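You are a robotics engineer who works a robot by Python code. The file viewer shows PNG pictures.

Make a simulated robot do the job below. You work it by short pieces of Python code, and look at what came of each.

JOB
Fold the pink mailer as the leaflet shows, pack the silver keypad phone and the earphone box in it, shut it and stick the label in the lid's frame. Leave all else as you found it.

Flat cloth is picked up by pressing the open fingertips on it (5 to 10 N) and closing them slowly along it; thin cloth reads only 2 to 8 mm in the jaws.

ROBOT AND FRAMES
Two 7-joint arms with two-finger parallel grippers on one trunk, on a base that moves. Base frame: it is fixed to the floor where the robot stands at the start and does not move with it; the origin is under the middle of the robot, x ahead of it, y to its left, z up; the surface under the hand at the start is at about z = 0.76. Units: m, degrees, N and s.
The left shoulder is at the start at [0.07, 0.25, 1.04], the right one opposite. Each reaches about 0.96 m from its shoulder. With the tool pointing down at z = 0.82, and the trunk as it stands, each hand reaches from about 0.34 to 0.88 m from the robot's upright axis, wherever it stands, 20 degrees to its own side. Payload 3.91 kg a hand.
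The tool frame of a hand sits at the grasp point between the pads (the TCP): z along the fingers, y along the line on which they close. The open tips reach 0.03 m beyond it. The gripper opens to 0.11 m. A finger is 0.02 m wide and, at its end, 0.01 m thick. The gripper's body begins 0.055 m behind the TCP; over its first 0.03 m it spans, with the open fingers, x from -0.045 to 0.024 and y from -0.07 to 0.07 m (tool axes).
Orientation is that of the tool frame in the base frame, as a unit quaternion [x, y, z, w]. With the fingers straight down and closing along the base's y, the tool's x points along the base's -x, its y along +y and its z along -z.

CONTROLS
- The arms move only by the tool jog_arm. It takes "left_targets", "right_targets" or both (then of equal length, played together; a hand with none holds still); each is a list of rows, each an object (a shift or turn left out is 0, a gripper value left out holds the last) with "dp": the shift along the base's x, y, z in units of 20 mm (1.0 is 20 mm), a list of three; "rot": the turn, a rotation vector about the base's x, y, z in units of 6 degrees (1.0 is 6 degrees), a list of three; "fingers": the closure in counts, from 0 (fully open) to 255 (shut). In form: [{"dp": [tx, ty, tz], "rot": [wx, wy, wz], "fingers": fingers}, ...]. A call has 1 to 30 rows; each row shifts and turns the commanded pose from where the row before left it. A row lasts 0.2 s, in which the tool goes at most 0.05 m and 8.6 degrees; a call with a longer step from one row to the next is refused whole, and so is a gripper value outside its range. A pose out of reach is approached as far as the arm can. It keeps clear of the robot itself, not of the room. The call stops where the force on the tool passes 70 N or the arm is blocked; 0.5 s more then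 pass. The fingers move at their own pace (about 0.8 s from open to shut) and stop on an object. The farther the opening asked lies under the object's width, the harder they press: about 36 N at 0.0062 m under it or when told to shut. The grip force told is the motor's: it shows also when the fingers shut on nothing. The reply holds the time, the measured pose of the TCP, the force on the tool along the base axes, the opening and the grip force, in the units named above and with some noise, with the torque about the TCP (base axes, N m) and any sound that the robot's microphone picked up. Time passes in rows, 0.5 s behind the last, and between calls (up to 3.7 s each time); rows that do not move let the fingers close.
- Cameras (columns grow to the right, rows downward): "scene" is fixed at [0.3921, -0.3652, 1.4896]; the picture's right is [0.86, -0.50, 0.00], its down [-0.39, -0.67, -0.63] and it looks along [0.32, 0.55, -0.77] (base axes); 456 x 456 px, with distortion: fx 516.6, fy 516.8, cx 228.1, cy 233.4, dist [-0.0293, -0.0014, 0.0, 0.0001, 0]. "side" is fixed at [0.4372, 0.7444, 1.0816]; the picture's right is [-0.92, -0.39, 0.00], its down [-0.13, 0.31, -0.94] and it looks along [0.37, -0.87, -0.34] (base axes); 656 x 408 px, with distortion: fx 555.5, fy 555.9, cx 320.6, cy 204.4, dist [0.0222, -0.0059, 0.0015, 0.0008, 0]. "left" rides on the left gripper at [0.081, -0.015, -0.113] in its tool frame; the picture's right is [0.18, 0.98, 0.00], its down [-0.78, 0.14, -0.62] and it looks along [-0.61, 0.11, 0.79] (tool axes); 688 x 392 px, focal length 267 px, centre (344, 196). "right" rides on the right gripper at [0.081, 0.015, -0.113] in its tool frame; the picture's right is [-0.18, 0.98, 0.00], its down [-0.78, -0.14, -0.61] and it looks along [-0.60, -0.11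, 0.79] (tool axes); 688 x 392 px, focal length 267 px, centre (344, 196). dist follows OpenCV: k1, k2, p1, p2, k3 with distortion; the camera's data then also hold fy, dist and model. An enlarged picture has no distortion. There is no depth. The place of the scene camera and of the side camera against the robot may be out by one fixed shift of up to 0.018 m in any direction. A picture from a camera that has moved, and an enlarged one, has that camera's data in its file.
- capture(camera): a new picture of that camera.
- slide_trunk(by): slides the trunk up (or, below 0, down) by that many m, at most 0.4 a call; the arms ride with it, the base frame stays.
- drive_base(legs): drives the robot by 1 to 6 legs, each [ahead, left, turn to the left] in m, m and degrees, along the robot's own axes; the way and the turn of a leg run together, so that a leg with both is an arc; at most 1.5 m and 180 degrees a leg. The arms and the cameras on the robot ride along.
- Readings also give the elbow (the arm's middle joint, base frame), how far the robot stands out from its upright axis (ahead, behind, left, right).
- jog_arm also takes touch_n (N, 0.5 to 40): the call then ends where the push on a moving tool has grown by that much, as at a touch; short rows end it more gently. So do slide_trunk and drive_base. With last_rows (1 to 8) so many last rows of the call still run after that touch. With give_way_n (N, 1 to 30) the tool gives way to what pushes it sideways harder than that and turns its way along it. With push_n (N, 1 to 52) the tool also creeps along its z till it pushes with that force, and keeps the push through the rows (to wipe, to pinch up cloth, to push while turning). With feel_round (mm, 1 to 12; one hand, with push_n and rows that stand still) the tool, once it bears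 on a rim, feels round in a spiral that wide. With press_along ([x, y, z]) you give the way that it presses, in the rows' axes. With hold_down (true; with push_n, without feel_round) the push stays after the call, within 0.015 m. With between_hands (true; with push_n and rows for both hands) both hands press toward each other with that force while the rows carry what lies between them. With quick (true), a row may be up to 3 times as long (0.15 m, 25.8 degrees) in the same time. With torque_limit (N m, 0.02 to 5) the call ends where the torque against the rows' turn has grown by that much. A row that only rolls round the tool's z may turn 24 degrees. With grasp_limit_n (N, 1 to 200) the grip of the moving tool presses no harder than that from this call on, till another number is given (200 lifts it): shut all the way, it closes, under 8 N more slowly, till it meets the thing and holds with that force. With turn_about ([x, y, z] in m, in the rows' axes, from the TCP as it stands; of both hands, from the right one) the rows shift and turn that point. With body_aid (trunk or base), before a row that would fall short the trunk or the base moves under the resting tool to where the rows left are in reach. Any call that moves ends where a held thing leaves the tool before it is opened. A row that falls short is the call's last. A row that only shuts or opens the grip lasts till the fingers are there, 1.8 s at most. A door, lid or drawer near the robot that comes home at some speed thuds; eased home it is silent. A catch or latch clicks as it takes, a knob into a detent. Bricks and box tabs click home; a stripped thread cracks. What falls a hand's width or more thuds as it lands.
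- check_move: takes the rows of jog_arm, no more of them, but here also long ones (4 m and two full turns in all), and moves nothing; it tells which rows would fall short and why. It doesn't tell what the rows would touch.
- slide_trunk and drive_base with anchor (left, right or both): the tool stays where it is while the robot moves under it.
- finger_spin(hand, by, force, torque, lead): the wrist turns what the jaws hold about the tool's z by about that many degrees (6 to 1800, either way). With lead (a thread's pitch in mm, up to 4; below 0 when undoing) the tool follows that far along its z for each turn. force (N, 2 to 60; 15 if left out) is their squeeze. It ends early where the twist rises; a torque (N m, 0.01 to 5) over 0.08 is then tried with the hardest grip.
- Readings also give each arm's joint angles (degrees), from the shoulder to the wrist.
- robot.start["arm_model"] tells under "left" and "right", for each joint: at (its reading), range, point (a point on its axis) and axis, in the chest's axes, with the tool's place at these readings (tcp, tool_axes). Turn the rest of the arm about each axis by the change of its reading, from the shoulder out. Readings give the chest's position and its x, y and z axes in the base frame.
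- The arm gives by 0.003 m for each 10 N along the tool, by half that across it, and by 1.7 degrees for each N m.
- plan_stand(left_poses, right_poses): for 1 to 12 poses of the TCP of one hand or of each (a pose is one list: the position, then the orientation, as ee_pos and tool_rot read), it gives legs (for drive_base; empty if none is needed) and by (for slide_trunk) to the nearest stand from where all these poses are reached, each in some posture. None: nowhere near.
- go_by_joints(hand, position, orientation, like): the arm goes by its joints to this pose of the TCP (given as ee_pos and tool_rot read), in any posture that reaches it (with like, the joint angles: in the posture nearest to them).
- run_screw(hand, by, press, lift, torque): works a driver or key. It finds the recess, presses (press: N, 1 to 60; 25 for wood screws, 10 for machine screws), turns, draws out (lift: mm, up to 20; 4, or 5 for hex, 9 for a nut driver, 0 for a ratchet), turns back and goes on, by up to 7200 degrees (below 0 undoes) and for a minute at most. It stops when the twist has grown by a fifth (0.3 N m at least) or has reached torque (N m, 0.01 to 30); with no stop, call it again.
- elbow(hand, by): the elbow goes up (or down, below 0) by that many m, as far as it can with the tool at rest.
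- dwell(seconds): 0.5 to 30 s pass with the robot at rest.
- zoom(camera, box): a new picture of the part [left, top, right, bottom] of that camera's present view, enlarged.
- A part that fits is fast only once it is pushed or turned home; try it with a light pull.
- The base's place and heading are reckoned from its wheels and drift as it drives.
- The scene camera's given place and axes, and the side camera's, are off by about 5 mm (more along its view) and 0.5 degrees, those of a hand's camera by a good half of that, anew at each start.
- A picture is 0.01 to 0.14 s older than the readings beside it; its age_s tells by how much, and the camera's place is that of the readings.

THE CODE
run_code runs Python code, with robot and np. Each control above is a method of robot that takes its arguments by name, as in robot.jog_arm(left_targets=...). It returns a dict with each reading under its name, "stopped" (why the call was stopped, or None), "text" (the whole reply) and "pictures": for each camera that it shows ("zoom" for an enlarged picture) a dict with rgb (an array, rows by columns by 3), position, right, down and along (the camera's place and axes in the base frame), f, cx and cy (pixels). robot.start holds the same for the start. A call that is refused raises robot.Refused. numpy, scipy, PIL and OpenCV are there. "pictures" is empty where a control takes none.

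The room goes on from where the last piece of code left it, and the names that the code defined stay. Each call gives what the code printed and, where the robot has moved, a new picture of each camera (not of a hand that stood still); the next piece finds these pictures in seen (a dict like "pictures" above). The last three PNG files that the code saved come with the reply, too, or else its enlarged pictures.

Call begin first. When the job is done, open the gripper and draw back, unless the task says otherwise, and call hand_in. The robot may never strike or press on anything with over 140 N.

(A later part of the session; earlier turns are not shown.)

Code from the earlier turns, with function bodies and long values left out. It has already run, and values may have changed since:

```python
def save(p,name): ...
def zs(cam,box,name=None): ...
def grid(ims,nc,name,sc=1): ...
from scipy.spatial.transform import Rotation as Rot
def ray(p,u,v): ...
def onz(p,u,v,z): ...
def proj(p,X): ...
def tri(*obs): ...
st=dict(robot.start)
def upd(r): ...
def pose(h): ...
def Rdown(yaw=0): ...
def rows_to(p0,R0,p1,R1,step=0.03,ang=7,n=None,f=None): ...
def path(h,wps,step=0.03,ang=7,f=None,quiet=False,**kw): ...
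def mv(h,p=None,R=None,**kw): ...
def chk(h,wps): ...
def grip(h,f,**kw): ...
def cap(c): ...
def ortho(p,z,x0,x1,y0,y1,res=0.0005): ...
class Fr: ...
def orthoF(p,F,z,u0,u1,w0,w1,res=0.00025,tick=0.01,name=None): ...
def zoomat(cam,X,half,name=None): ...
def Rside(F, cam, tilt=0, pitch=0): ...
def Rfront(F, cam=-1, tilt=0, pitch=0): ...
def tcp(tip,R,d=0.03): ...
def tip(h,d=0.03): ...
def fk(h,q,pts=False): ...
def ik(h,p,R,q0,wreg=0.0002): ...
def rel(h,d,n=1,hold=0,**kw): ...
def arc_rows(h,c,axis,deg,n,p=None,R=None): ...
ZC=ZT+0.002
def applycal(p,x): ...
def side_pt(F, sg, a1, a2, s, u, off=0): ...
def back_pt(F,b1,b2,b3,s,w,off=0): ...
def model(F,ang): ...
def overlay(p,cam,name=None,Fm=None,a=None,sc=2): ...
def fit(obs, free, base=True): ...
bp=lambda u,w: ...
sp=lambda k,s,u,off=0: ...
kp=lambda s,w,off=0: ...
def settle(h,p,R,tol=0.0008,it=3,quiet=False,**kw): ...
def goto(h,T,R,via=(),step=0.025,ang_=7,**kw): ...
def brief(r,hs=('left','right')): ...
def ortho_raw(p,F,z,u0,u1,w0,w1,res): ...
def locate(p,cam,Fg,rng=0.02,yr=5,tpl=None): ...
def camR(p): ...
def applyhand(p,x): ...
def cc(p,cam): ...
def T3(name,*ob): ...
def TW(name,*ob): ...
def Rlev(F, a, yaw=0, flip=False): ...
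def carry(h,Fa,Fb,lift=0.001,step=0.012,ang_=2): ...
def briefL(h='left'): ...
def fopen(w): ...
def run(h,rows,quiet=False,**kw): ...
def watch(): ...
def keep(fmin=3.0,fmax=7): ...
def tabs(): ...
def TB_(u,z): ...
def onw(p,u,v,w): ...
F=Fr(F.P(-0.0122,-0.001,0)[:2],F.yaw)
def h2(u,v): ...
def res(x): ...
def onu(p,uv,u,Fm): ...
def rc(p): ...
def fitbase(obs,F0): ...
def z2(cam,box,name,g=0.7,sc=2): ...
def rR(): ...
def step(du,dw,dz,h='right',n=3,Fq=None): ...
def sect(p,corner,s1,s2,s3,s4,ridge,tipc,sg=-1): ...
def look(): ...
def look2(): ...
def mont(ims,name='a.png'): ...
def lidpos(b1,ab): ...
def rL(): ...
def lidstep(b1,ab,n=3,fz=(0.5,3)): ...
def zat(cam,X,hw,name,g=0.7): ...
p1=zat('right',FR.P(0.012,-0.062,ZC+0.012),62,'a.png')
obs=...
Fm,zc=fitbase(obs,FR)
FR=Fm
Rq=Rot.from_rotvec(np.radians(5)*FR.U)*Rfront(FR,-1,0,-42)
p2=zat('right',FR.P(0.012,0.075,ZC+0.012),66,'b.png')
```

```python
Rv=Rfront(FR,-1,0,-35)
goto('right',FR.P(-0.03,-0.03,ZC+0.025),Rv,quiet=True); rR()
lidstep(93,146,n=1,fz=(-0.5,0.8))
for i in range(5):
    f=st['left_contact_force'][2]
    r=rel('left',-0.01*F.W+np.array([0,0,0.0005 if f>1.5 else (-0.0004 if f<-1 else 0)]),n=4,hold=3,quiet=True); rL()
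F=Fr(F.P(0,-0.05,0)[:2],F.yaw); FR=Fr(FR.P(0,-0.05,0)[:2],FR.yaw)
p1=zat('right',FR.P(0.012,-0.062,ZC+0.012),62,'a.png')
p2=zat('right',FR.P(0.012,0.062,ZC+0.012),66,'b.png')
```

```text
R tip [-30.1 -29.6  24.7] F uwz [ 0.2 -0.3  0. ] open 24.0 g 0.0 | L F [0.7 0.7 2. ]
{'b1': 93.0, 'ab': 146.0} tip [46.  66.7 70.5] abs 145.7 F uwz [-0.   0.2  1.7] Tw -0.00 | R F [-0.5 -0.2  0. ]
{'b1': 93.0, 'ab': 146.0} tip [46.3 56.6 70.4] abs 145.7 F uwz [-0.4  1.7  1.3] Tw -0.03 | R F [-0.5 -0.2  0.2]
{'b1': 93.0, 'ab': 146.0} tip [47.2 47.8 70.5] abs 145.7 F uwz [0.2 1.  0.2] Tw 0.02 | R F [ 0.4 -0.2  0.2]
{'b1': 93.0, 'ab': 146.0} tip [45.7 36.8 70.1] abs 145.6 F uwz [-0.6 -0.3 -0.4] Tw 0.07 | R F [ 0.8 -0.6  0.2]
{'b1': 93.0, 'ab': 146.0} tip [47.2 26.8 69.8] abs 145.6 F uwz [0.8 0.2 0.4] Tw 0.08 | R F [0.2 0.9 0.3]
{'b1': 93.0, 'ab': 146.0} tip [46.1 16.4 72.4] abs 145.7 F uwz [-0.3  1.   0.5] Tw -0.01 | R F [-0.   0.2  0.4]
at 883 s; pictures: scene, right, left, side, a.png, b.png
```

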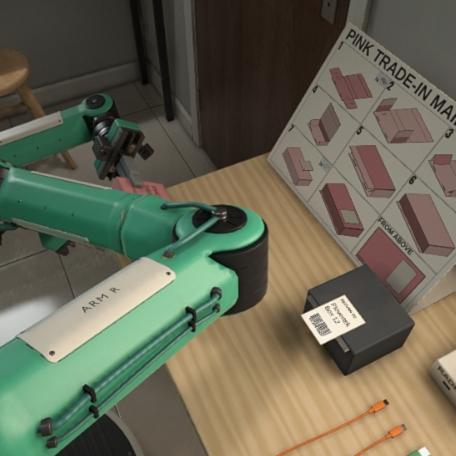

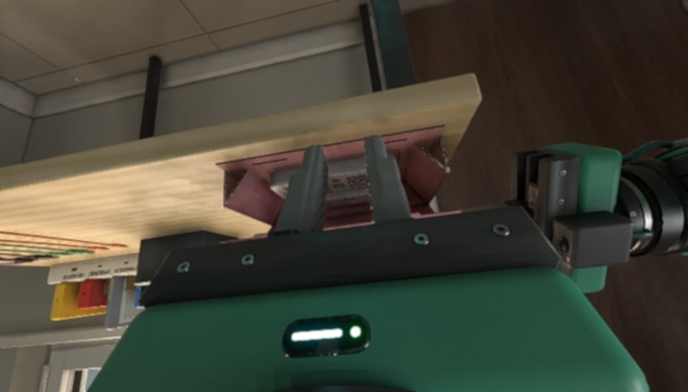

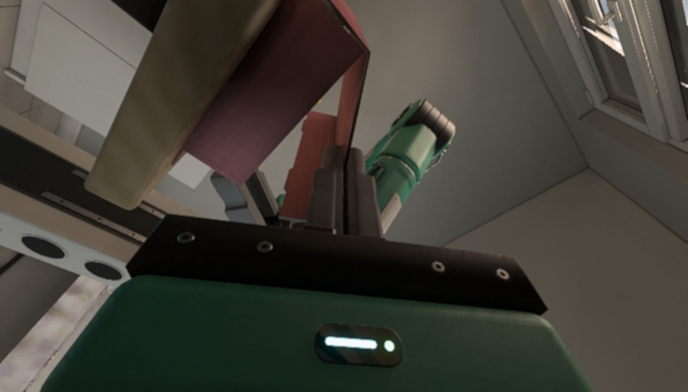

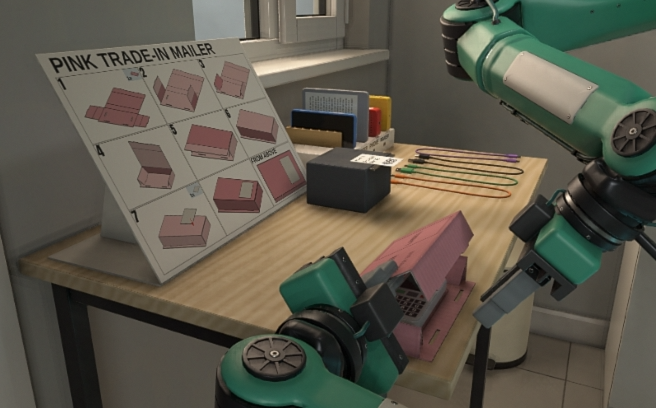

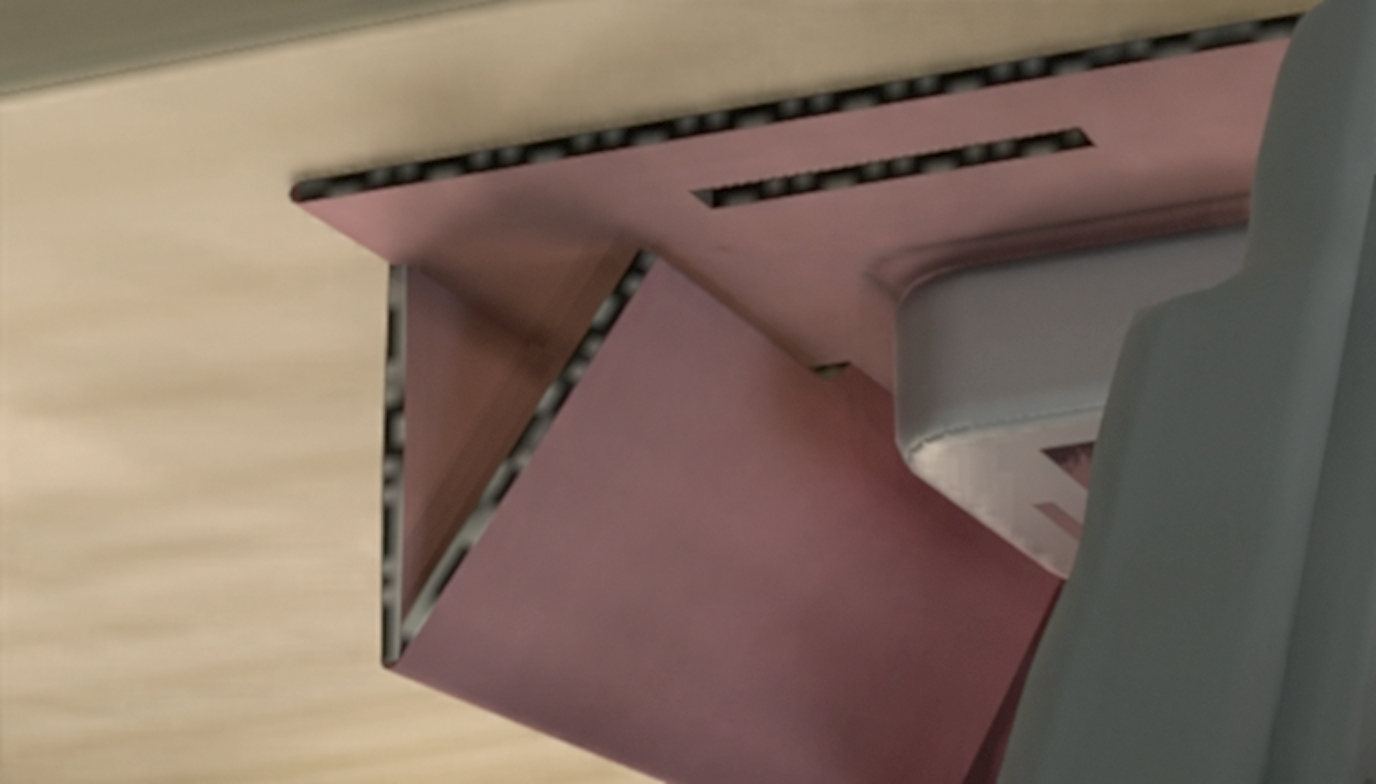

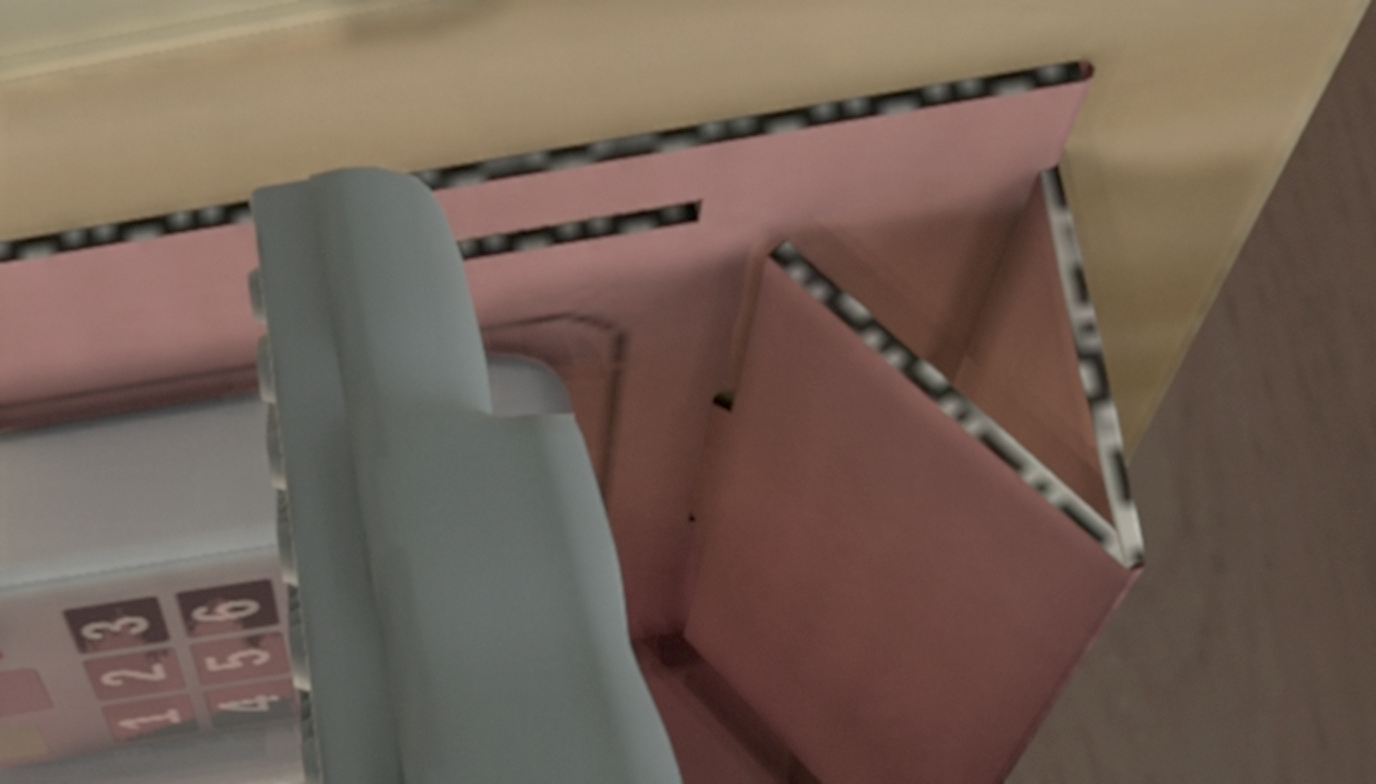

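```python
obs=[(p1,(0,-88),(295,201)),(p1,(8.2,-62.2),(688,190)),(p1,(8.2,-32.8),(1082,126)),(p1,(11.4,-32.8),(1097,146)),(p1,(11.4,-62.2),(714,210)),(p1,(43.4,-66.2),(849,362)),
(p2,(0,88),(1091,78)),(p2,(8.2,62.2),(702,201)),(p2,(11.4,62.2),(698,221)),(p2,(43.4,66.2),(715,396)),(p2,(71.9,66.2),(689,520))]
FR,zc=fitbase(obs,FR)
Rq=Rot.from_rotvec(np.radians(5)*FR.U)*Rfront(FR,-1,0,-40)
r=chk('right',[(tcp(FR.P(-0.008,0.0815,ZC+0.018),Rq),Rq),(tcp(FR.P(0.027,0.0815,ZC+0.018),Rq),Rq)])
if 'every row' in r['text']:
    lidstep(93,138,n=4,fz=(0,2))
    goto('right',FR.P(-0.006,0.0815,ZC+0.018),Rq,step=0.015,quiet=True); rR()
    p2=zat('right',FR.P(0.012,0.075,ZC+0.012),66,'b.png')
```

```text
du,dw,dyaw,dz [ 1.1   0.69 -0.37 -0.26] 2.5
every row is in reach
{'b1': 93.0, 'ab': 138.0} tip [51.5 66.5 78.8] abs 138.0 F uwz [-0.3 -0.4 -1.3] Tw 0.02 | R F [ 0.7 -0.5  1. ]
R tip [-7.5 83.8 17.1] F uwz [ 0.5 -0.3  0.3] open 24.0 g 0.1 | L F [1.3 0.1 0.2]
at 888 s; pictures: scene, right, left, side, b.png
```

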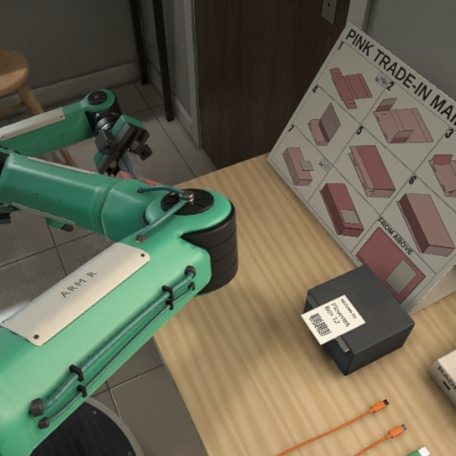

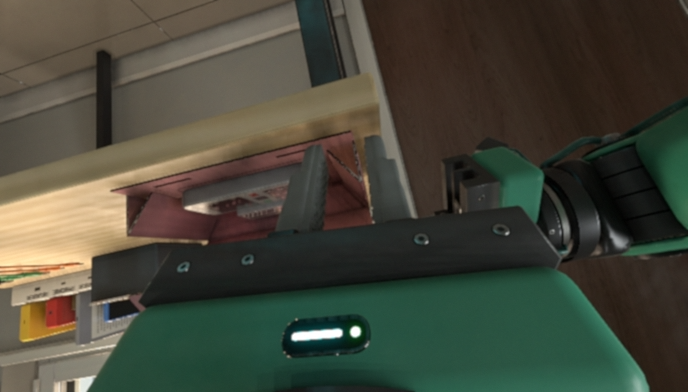

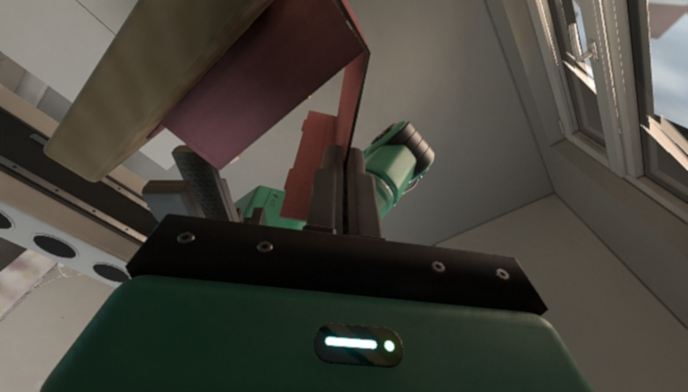

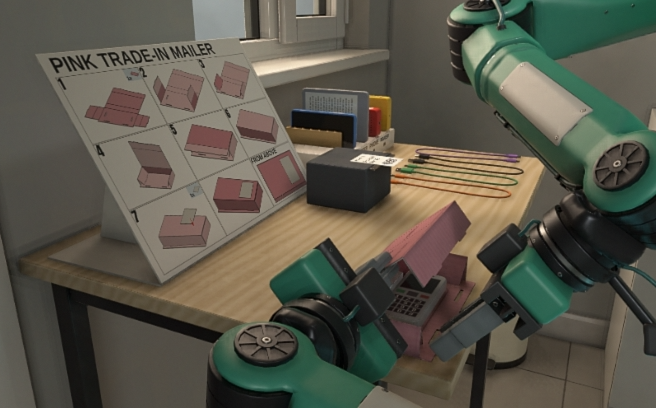

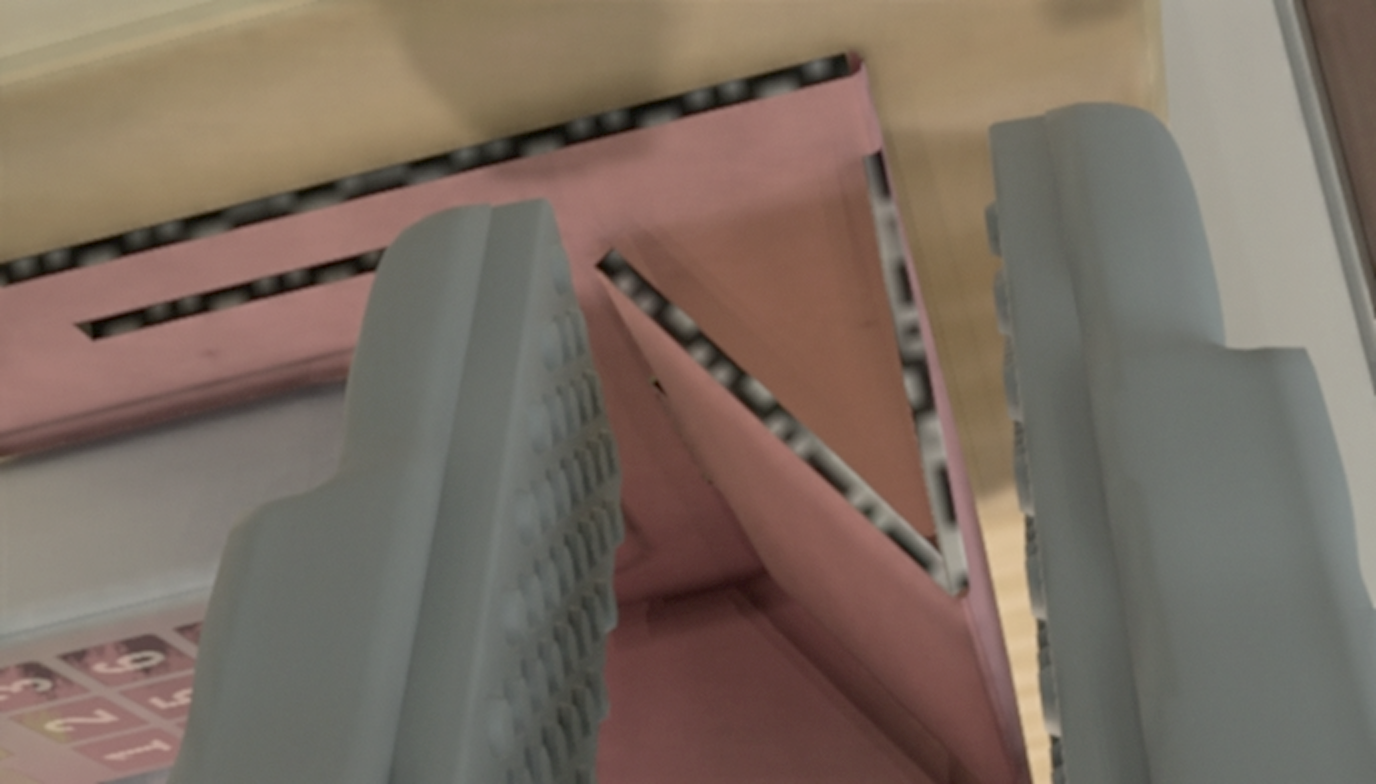

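```python
step(12,-2.5,1.5,n=4)
step(10,0,0,n=4)
p2=zat('right',FR.P(0.012,0.075,ZC+0.012),66,'a.png')
step(6,0,0,n=3)
step(5,0,0,n=3)
p2=zat('right',FR.P(0.012,0.075,ZC+0.012),66,'b.png')
```

```text
R tip [ 5.6 79.5 19.2] F uwz [-0.1 -0.6  0. ] open 24.0 g 0.0 | L F [-0.2  0.4 -0.9]
R tip [15.2 80.8 20. ] F uwz [ 0.3  0.4 -0.3] open 24.0 g 0.1 | L F [ 0.4  0.3 -0.3]
R tip [22.6 79.3 19. ] F uwz [-0.6  0.5 -0.5] open 24.0 g 0.0 | L F [ 0.9  0.6 -0.4]
R tip [26.8 80.8 19.7] F uwz [-1.  -0.2  0. ] open 24.0 g 0.1 | L F [-0.5  0.4 -0.7]
at 893 s; pictures: scene, right, side, a.png, b.png
```

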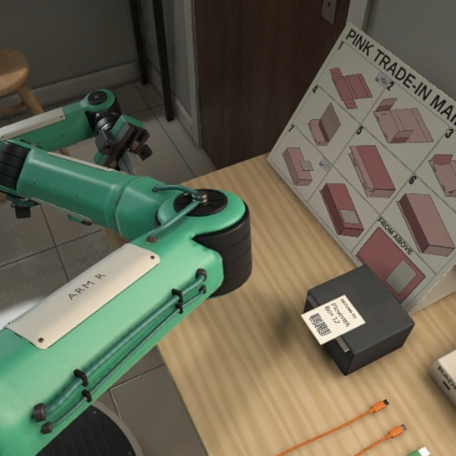

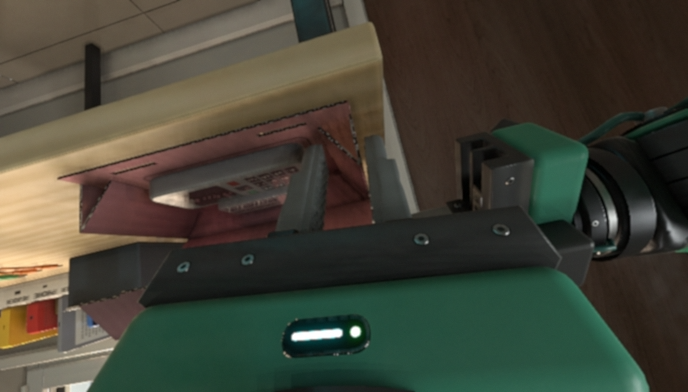

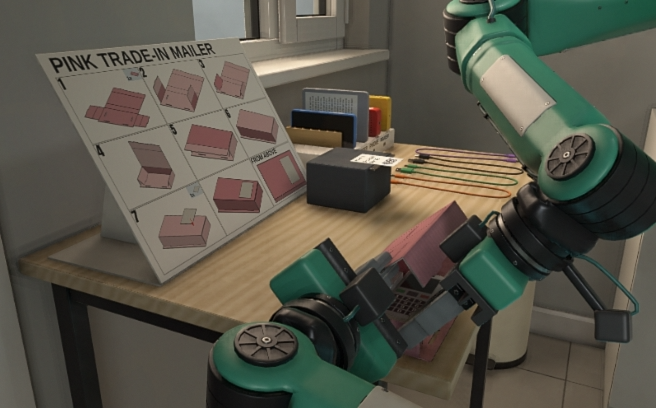

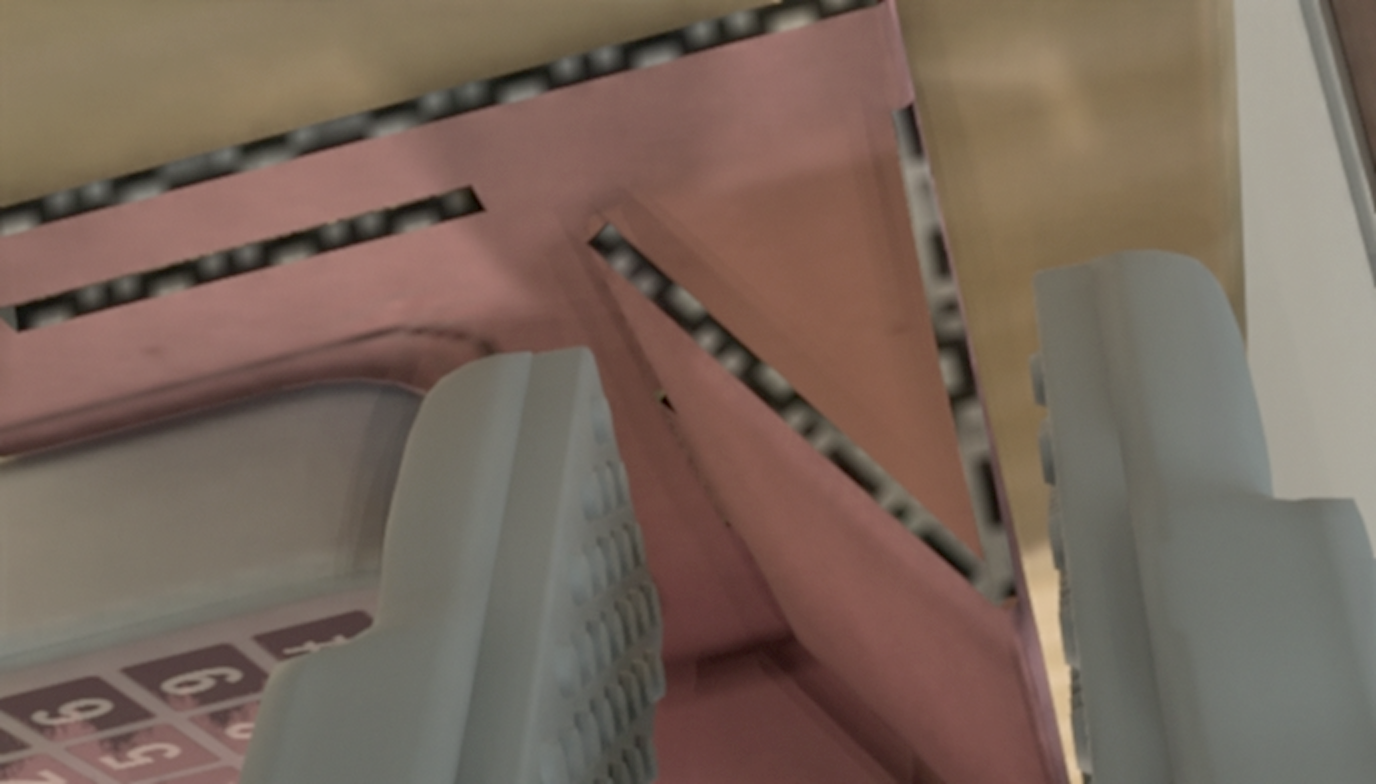

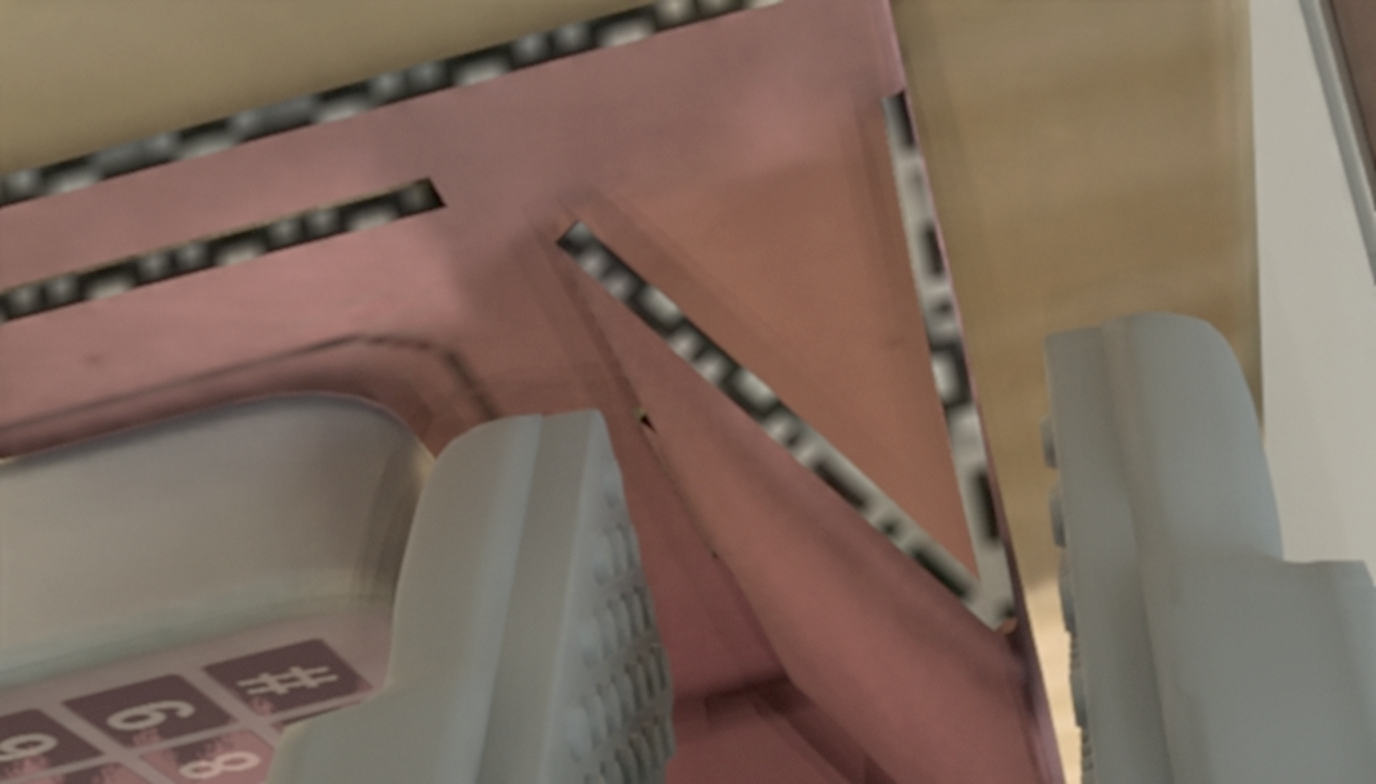

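```python
step(1,1.5,-1.5,n=2)
r=run('right',[{'fingers':fopen(0.011)}],grasp_limit_n=5,quiet=True); rR()
r=run('right',[{},{},{}],quiet=True); rR()
p2=zat('right',FR.P(0.012,0.075,ZC+0.012),66,'a.png')
```

```text
R tip [27.5 82.1 17.8] F uwz [-1.1 -0.6  0.3] open 24.0 g 0.0 | L F [-1.   0.2 -1. ]
R tip [27.1 82.4 17.9] F uwz [-1.1  0.4  0.7] open 15.5 g 3.6 | L F [ 1.   0.2 -1. ]
R tip [27.1 82.4 17.9] F uwz [-0.9  1.   0.8] open 15.5 g 4.3 | L F [-0.1 -0.3 -0.1]
at 896 s; pictures: scene, right, side, a.png
```

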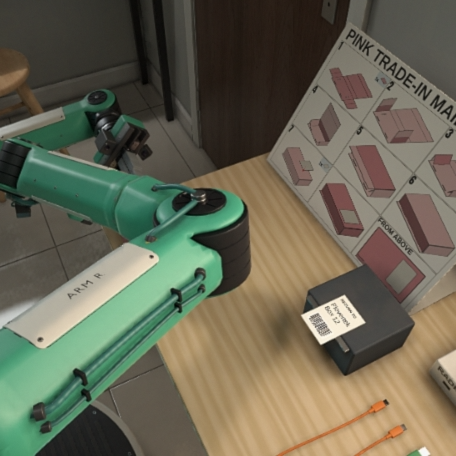

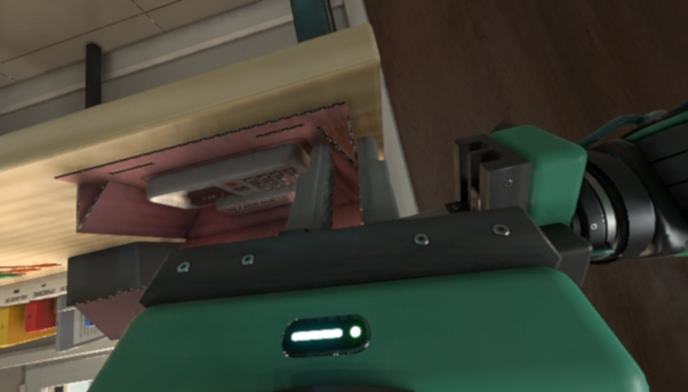

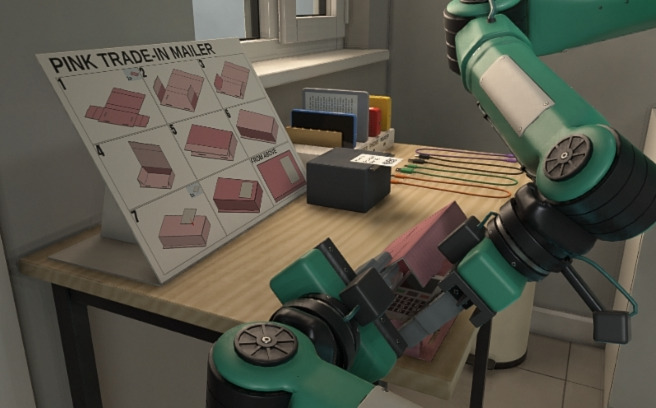

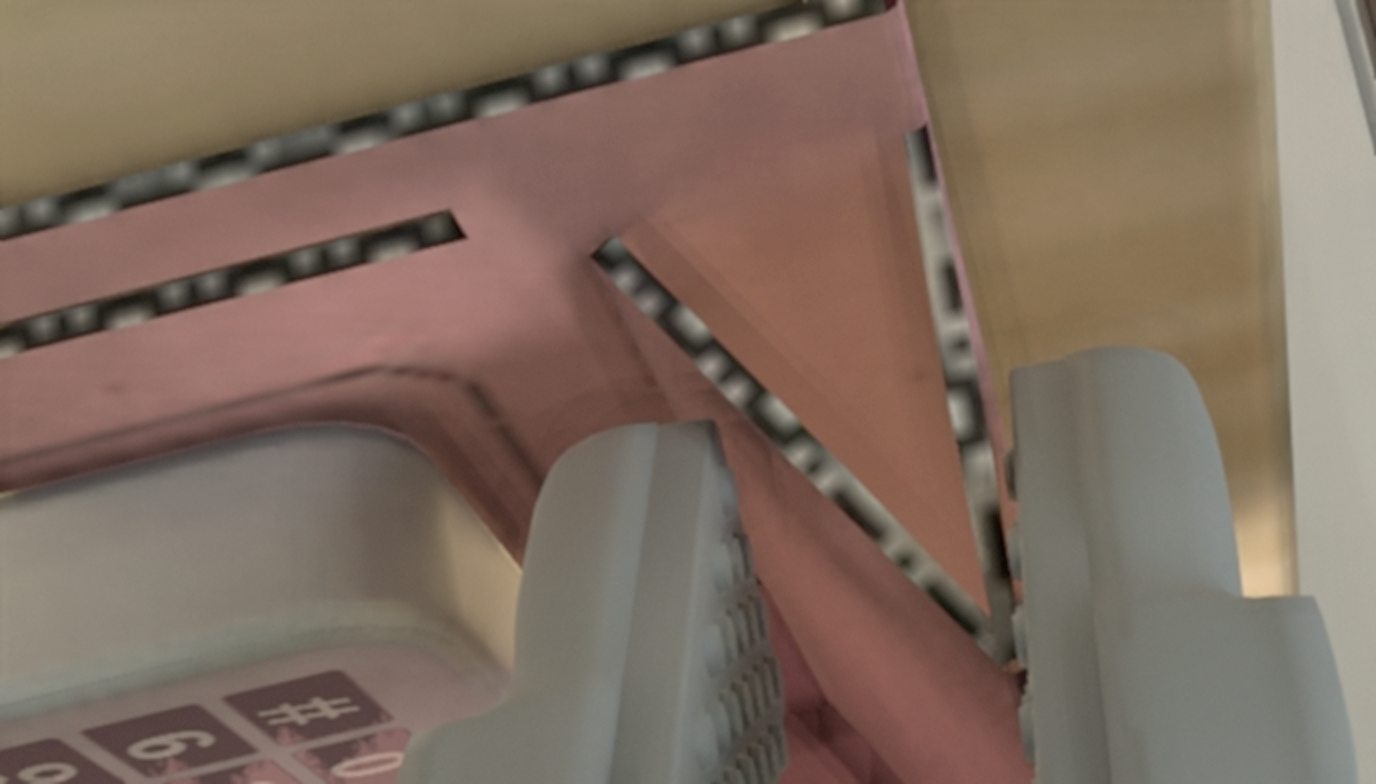

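```python
r=run('right',[{'fingers':fopen(w)} for w in (0.0195,0.024)]+[{},{}],quiet=True); rR()
p2=zat('right',FR.P(0.012,0.075,ZC+0.012),66,'a.png')
step(-15,0,0,n=4); step(-22,0,0,n=4)
goto('right',FR.P(-0.018,0.0,ZC+0.018),Rfront(FR,-1,0,-40),quiet=True)
grip('right',255,grasp_limit_n=10,quiet=True); rR()
p1=zat('right',FR.P(0.012,-0.062,ZC+0.012),62,'b.png')
p2=zat('right',FR.P(0.012,0.062,ZC+0.012),66,'c.png')
```

```text
R tip [26.1 82.6 18.9] F uwz [-0.3 -1.   0. ] open 24.3 g 0.0 | L F [ 0.8 -0.1 -0.2]
R tip [12.3 80.5 18.3] F uwz [-0.5 -0.1 -0.2] open 24.3 g 0.0 | L F [-0.7 -0.3  0. ]
R tip [-9.4 82.3 17.9] F uwz [-0.7 -0.2  1.3] open 24.3 g 0.1 | L F [ 0.3 -0.5 -1. ]
R tip [-18.4   1.   17.8] F uwz [0.2 0.4 0.4] open 0.0 g 28.3 | L F [ 0.1 -0.8  1. ]
at 905 s; pictures: scene, right, side, a.png, b.png, c.png
```

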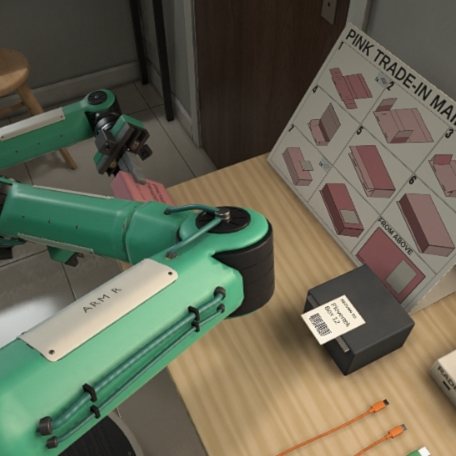

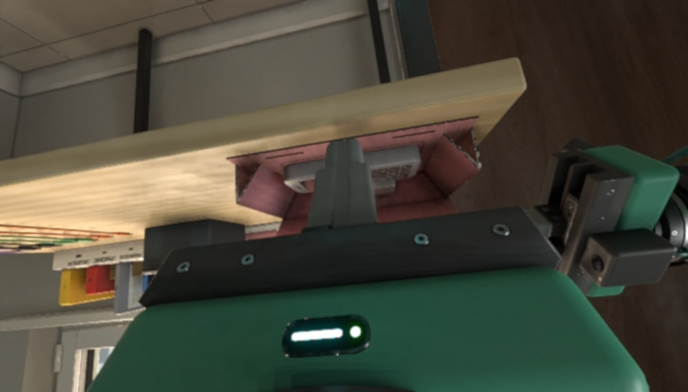

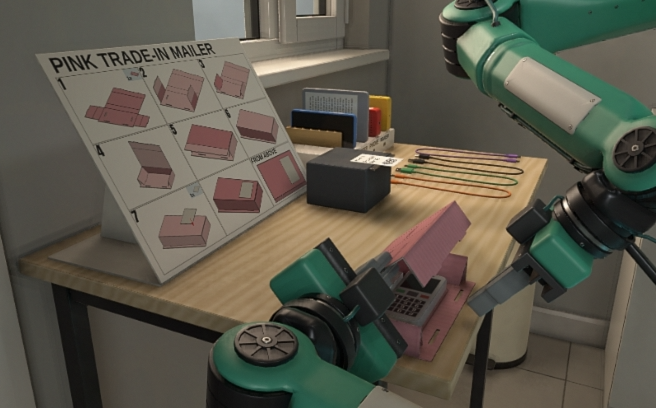

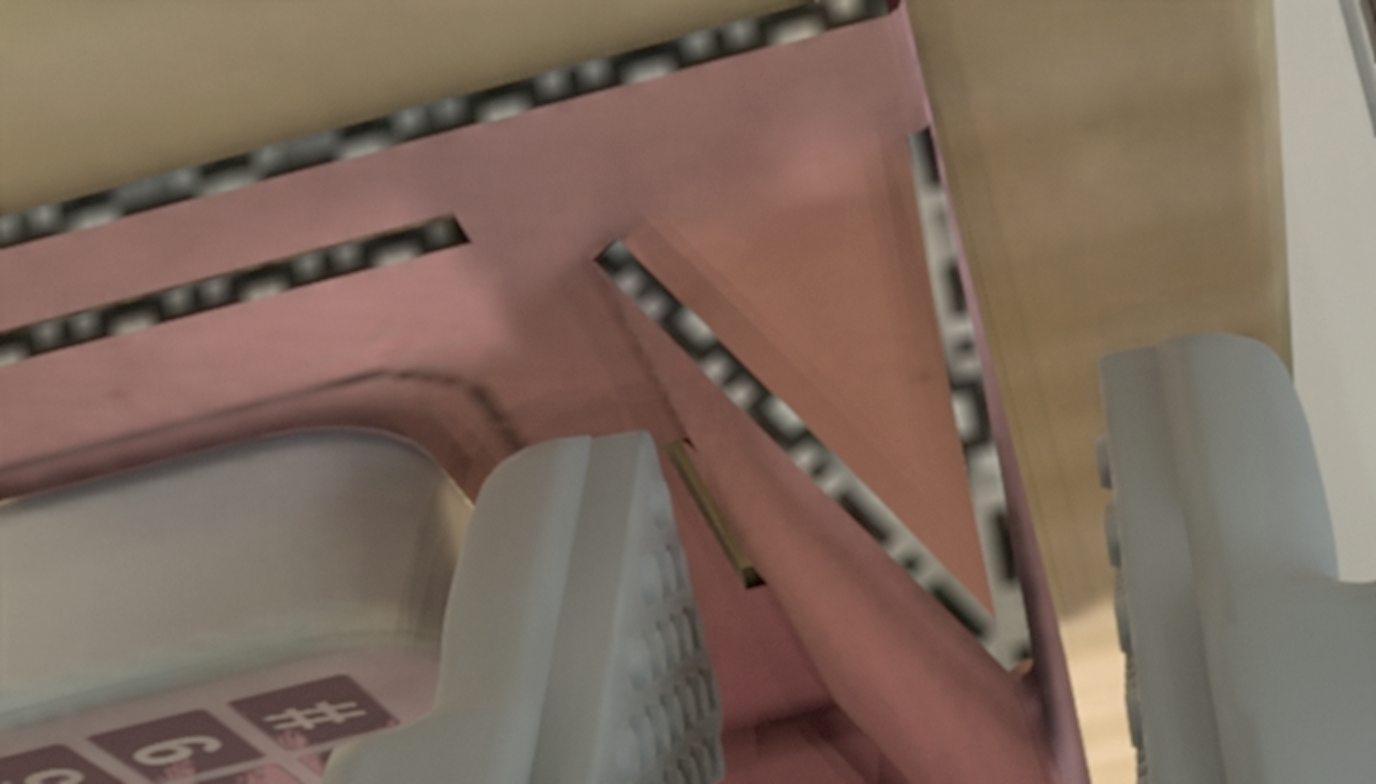

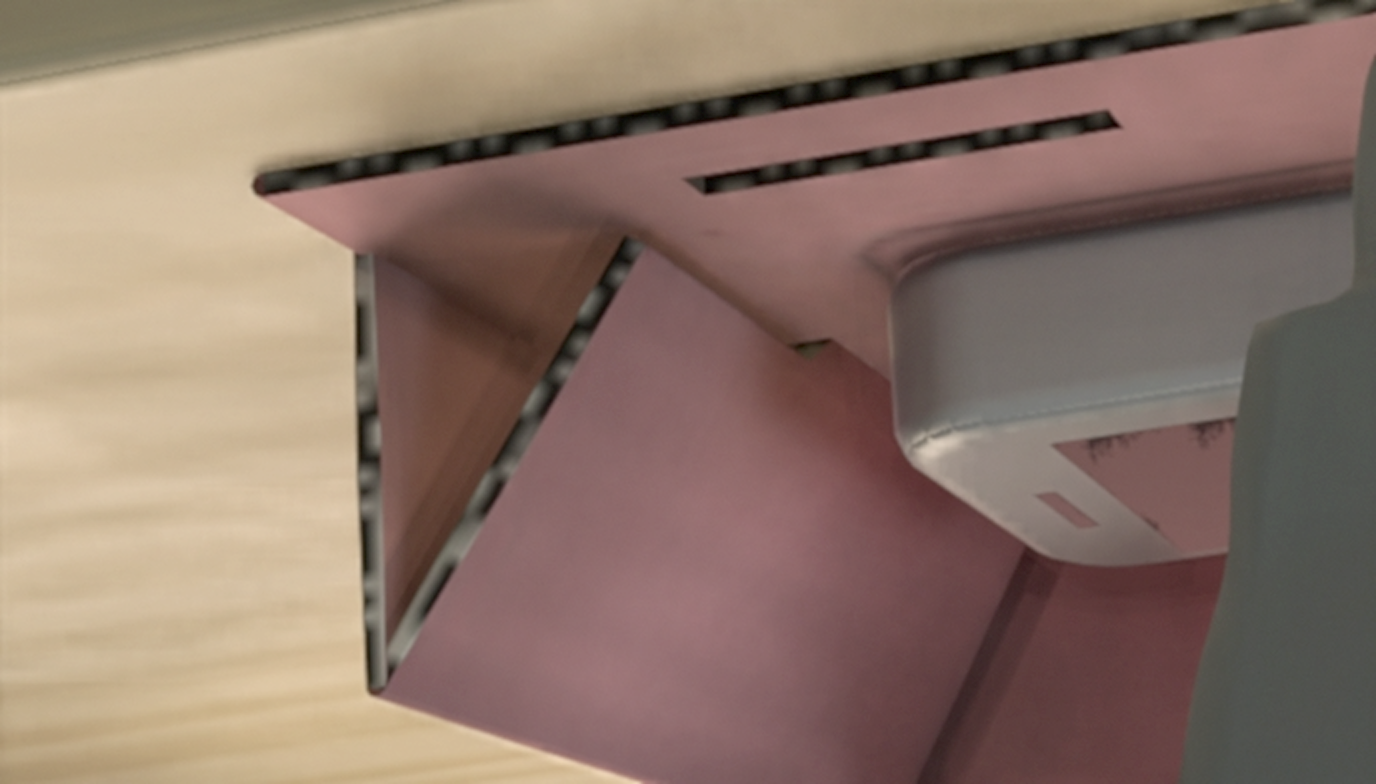

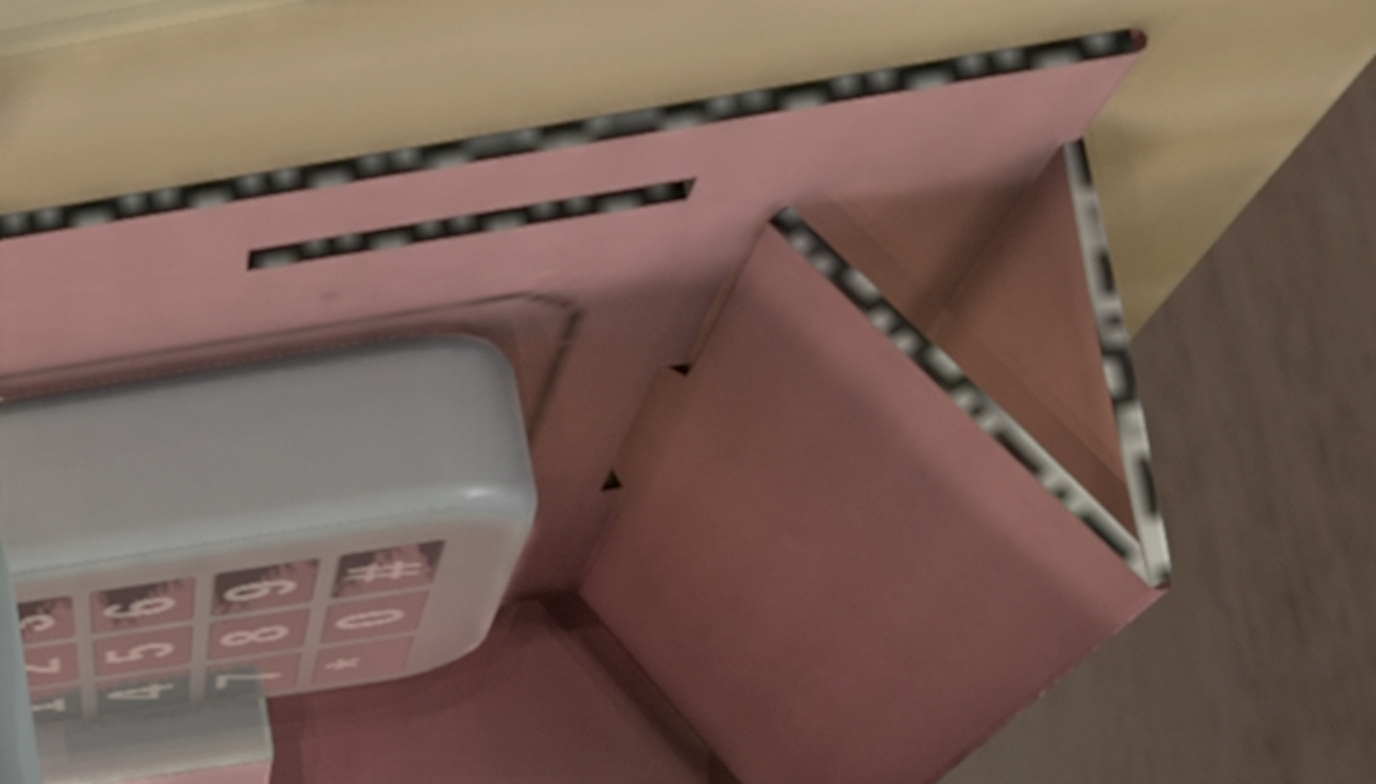

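```python
step(-8,0,4)
lidstep(93,146,n=4,fz=(0,2))
lidstep(93,153,n=4,fz=(0,2))
lidstep(93,159,n=4,fz=(0,2))
p1=z2('left',[130,10,450,250],'a.png',g=0.55,sc=2)
print(p1['rgb'].shape)
p2=z2('right',[200,90,520,240],'b.png')
```

```text
R tip [-27.    0.8  21.6] F uwz [-0.2  0.3 -0.3] open 0.0 g 28.0 | L F [ 0.3 -0.3 -0.8]
{'b1': 93.0, 'ab': 146.0} tip [46.8 67.1 69.5] abs 145.9 F uwz [-0.9  1.2  1.5] Tw 0.02 | R F [ 0.  -0.5 -1.4]
{'b1': 93.0, 'ab': 153.0} tip [43.4 67.9 63.6] abs 152.9 F uwz [ 0.1 -1.1 -0.3] Tw 0.02 | R F [-0.9  0.4  0.8]
{'b1': 93.0, 'ab': 159.0} tip [39.8 67.7 56.7] abs 159.1 F uwz [-0.4  0.7  1.3] Tw -0.04 | R F [-0.1 -0.4  0. ]
(392, 688, 3)
at 911 s; pictures: scene, right, left, side, a.png, b.png
```

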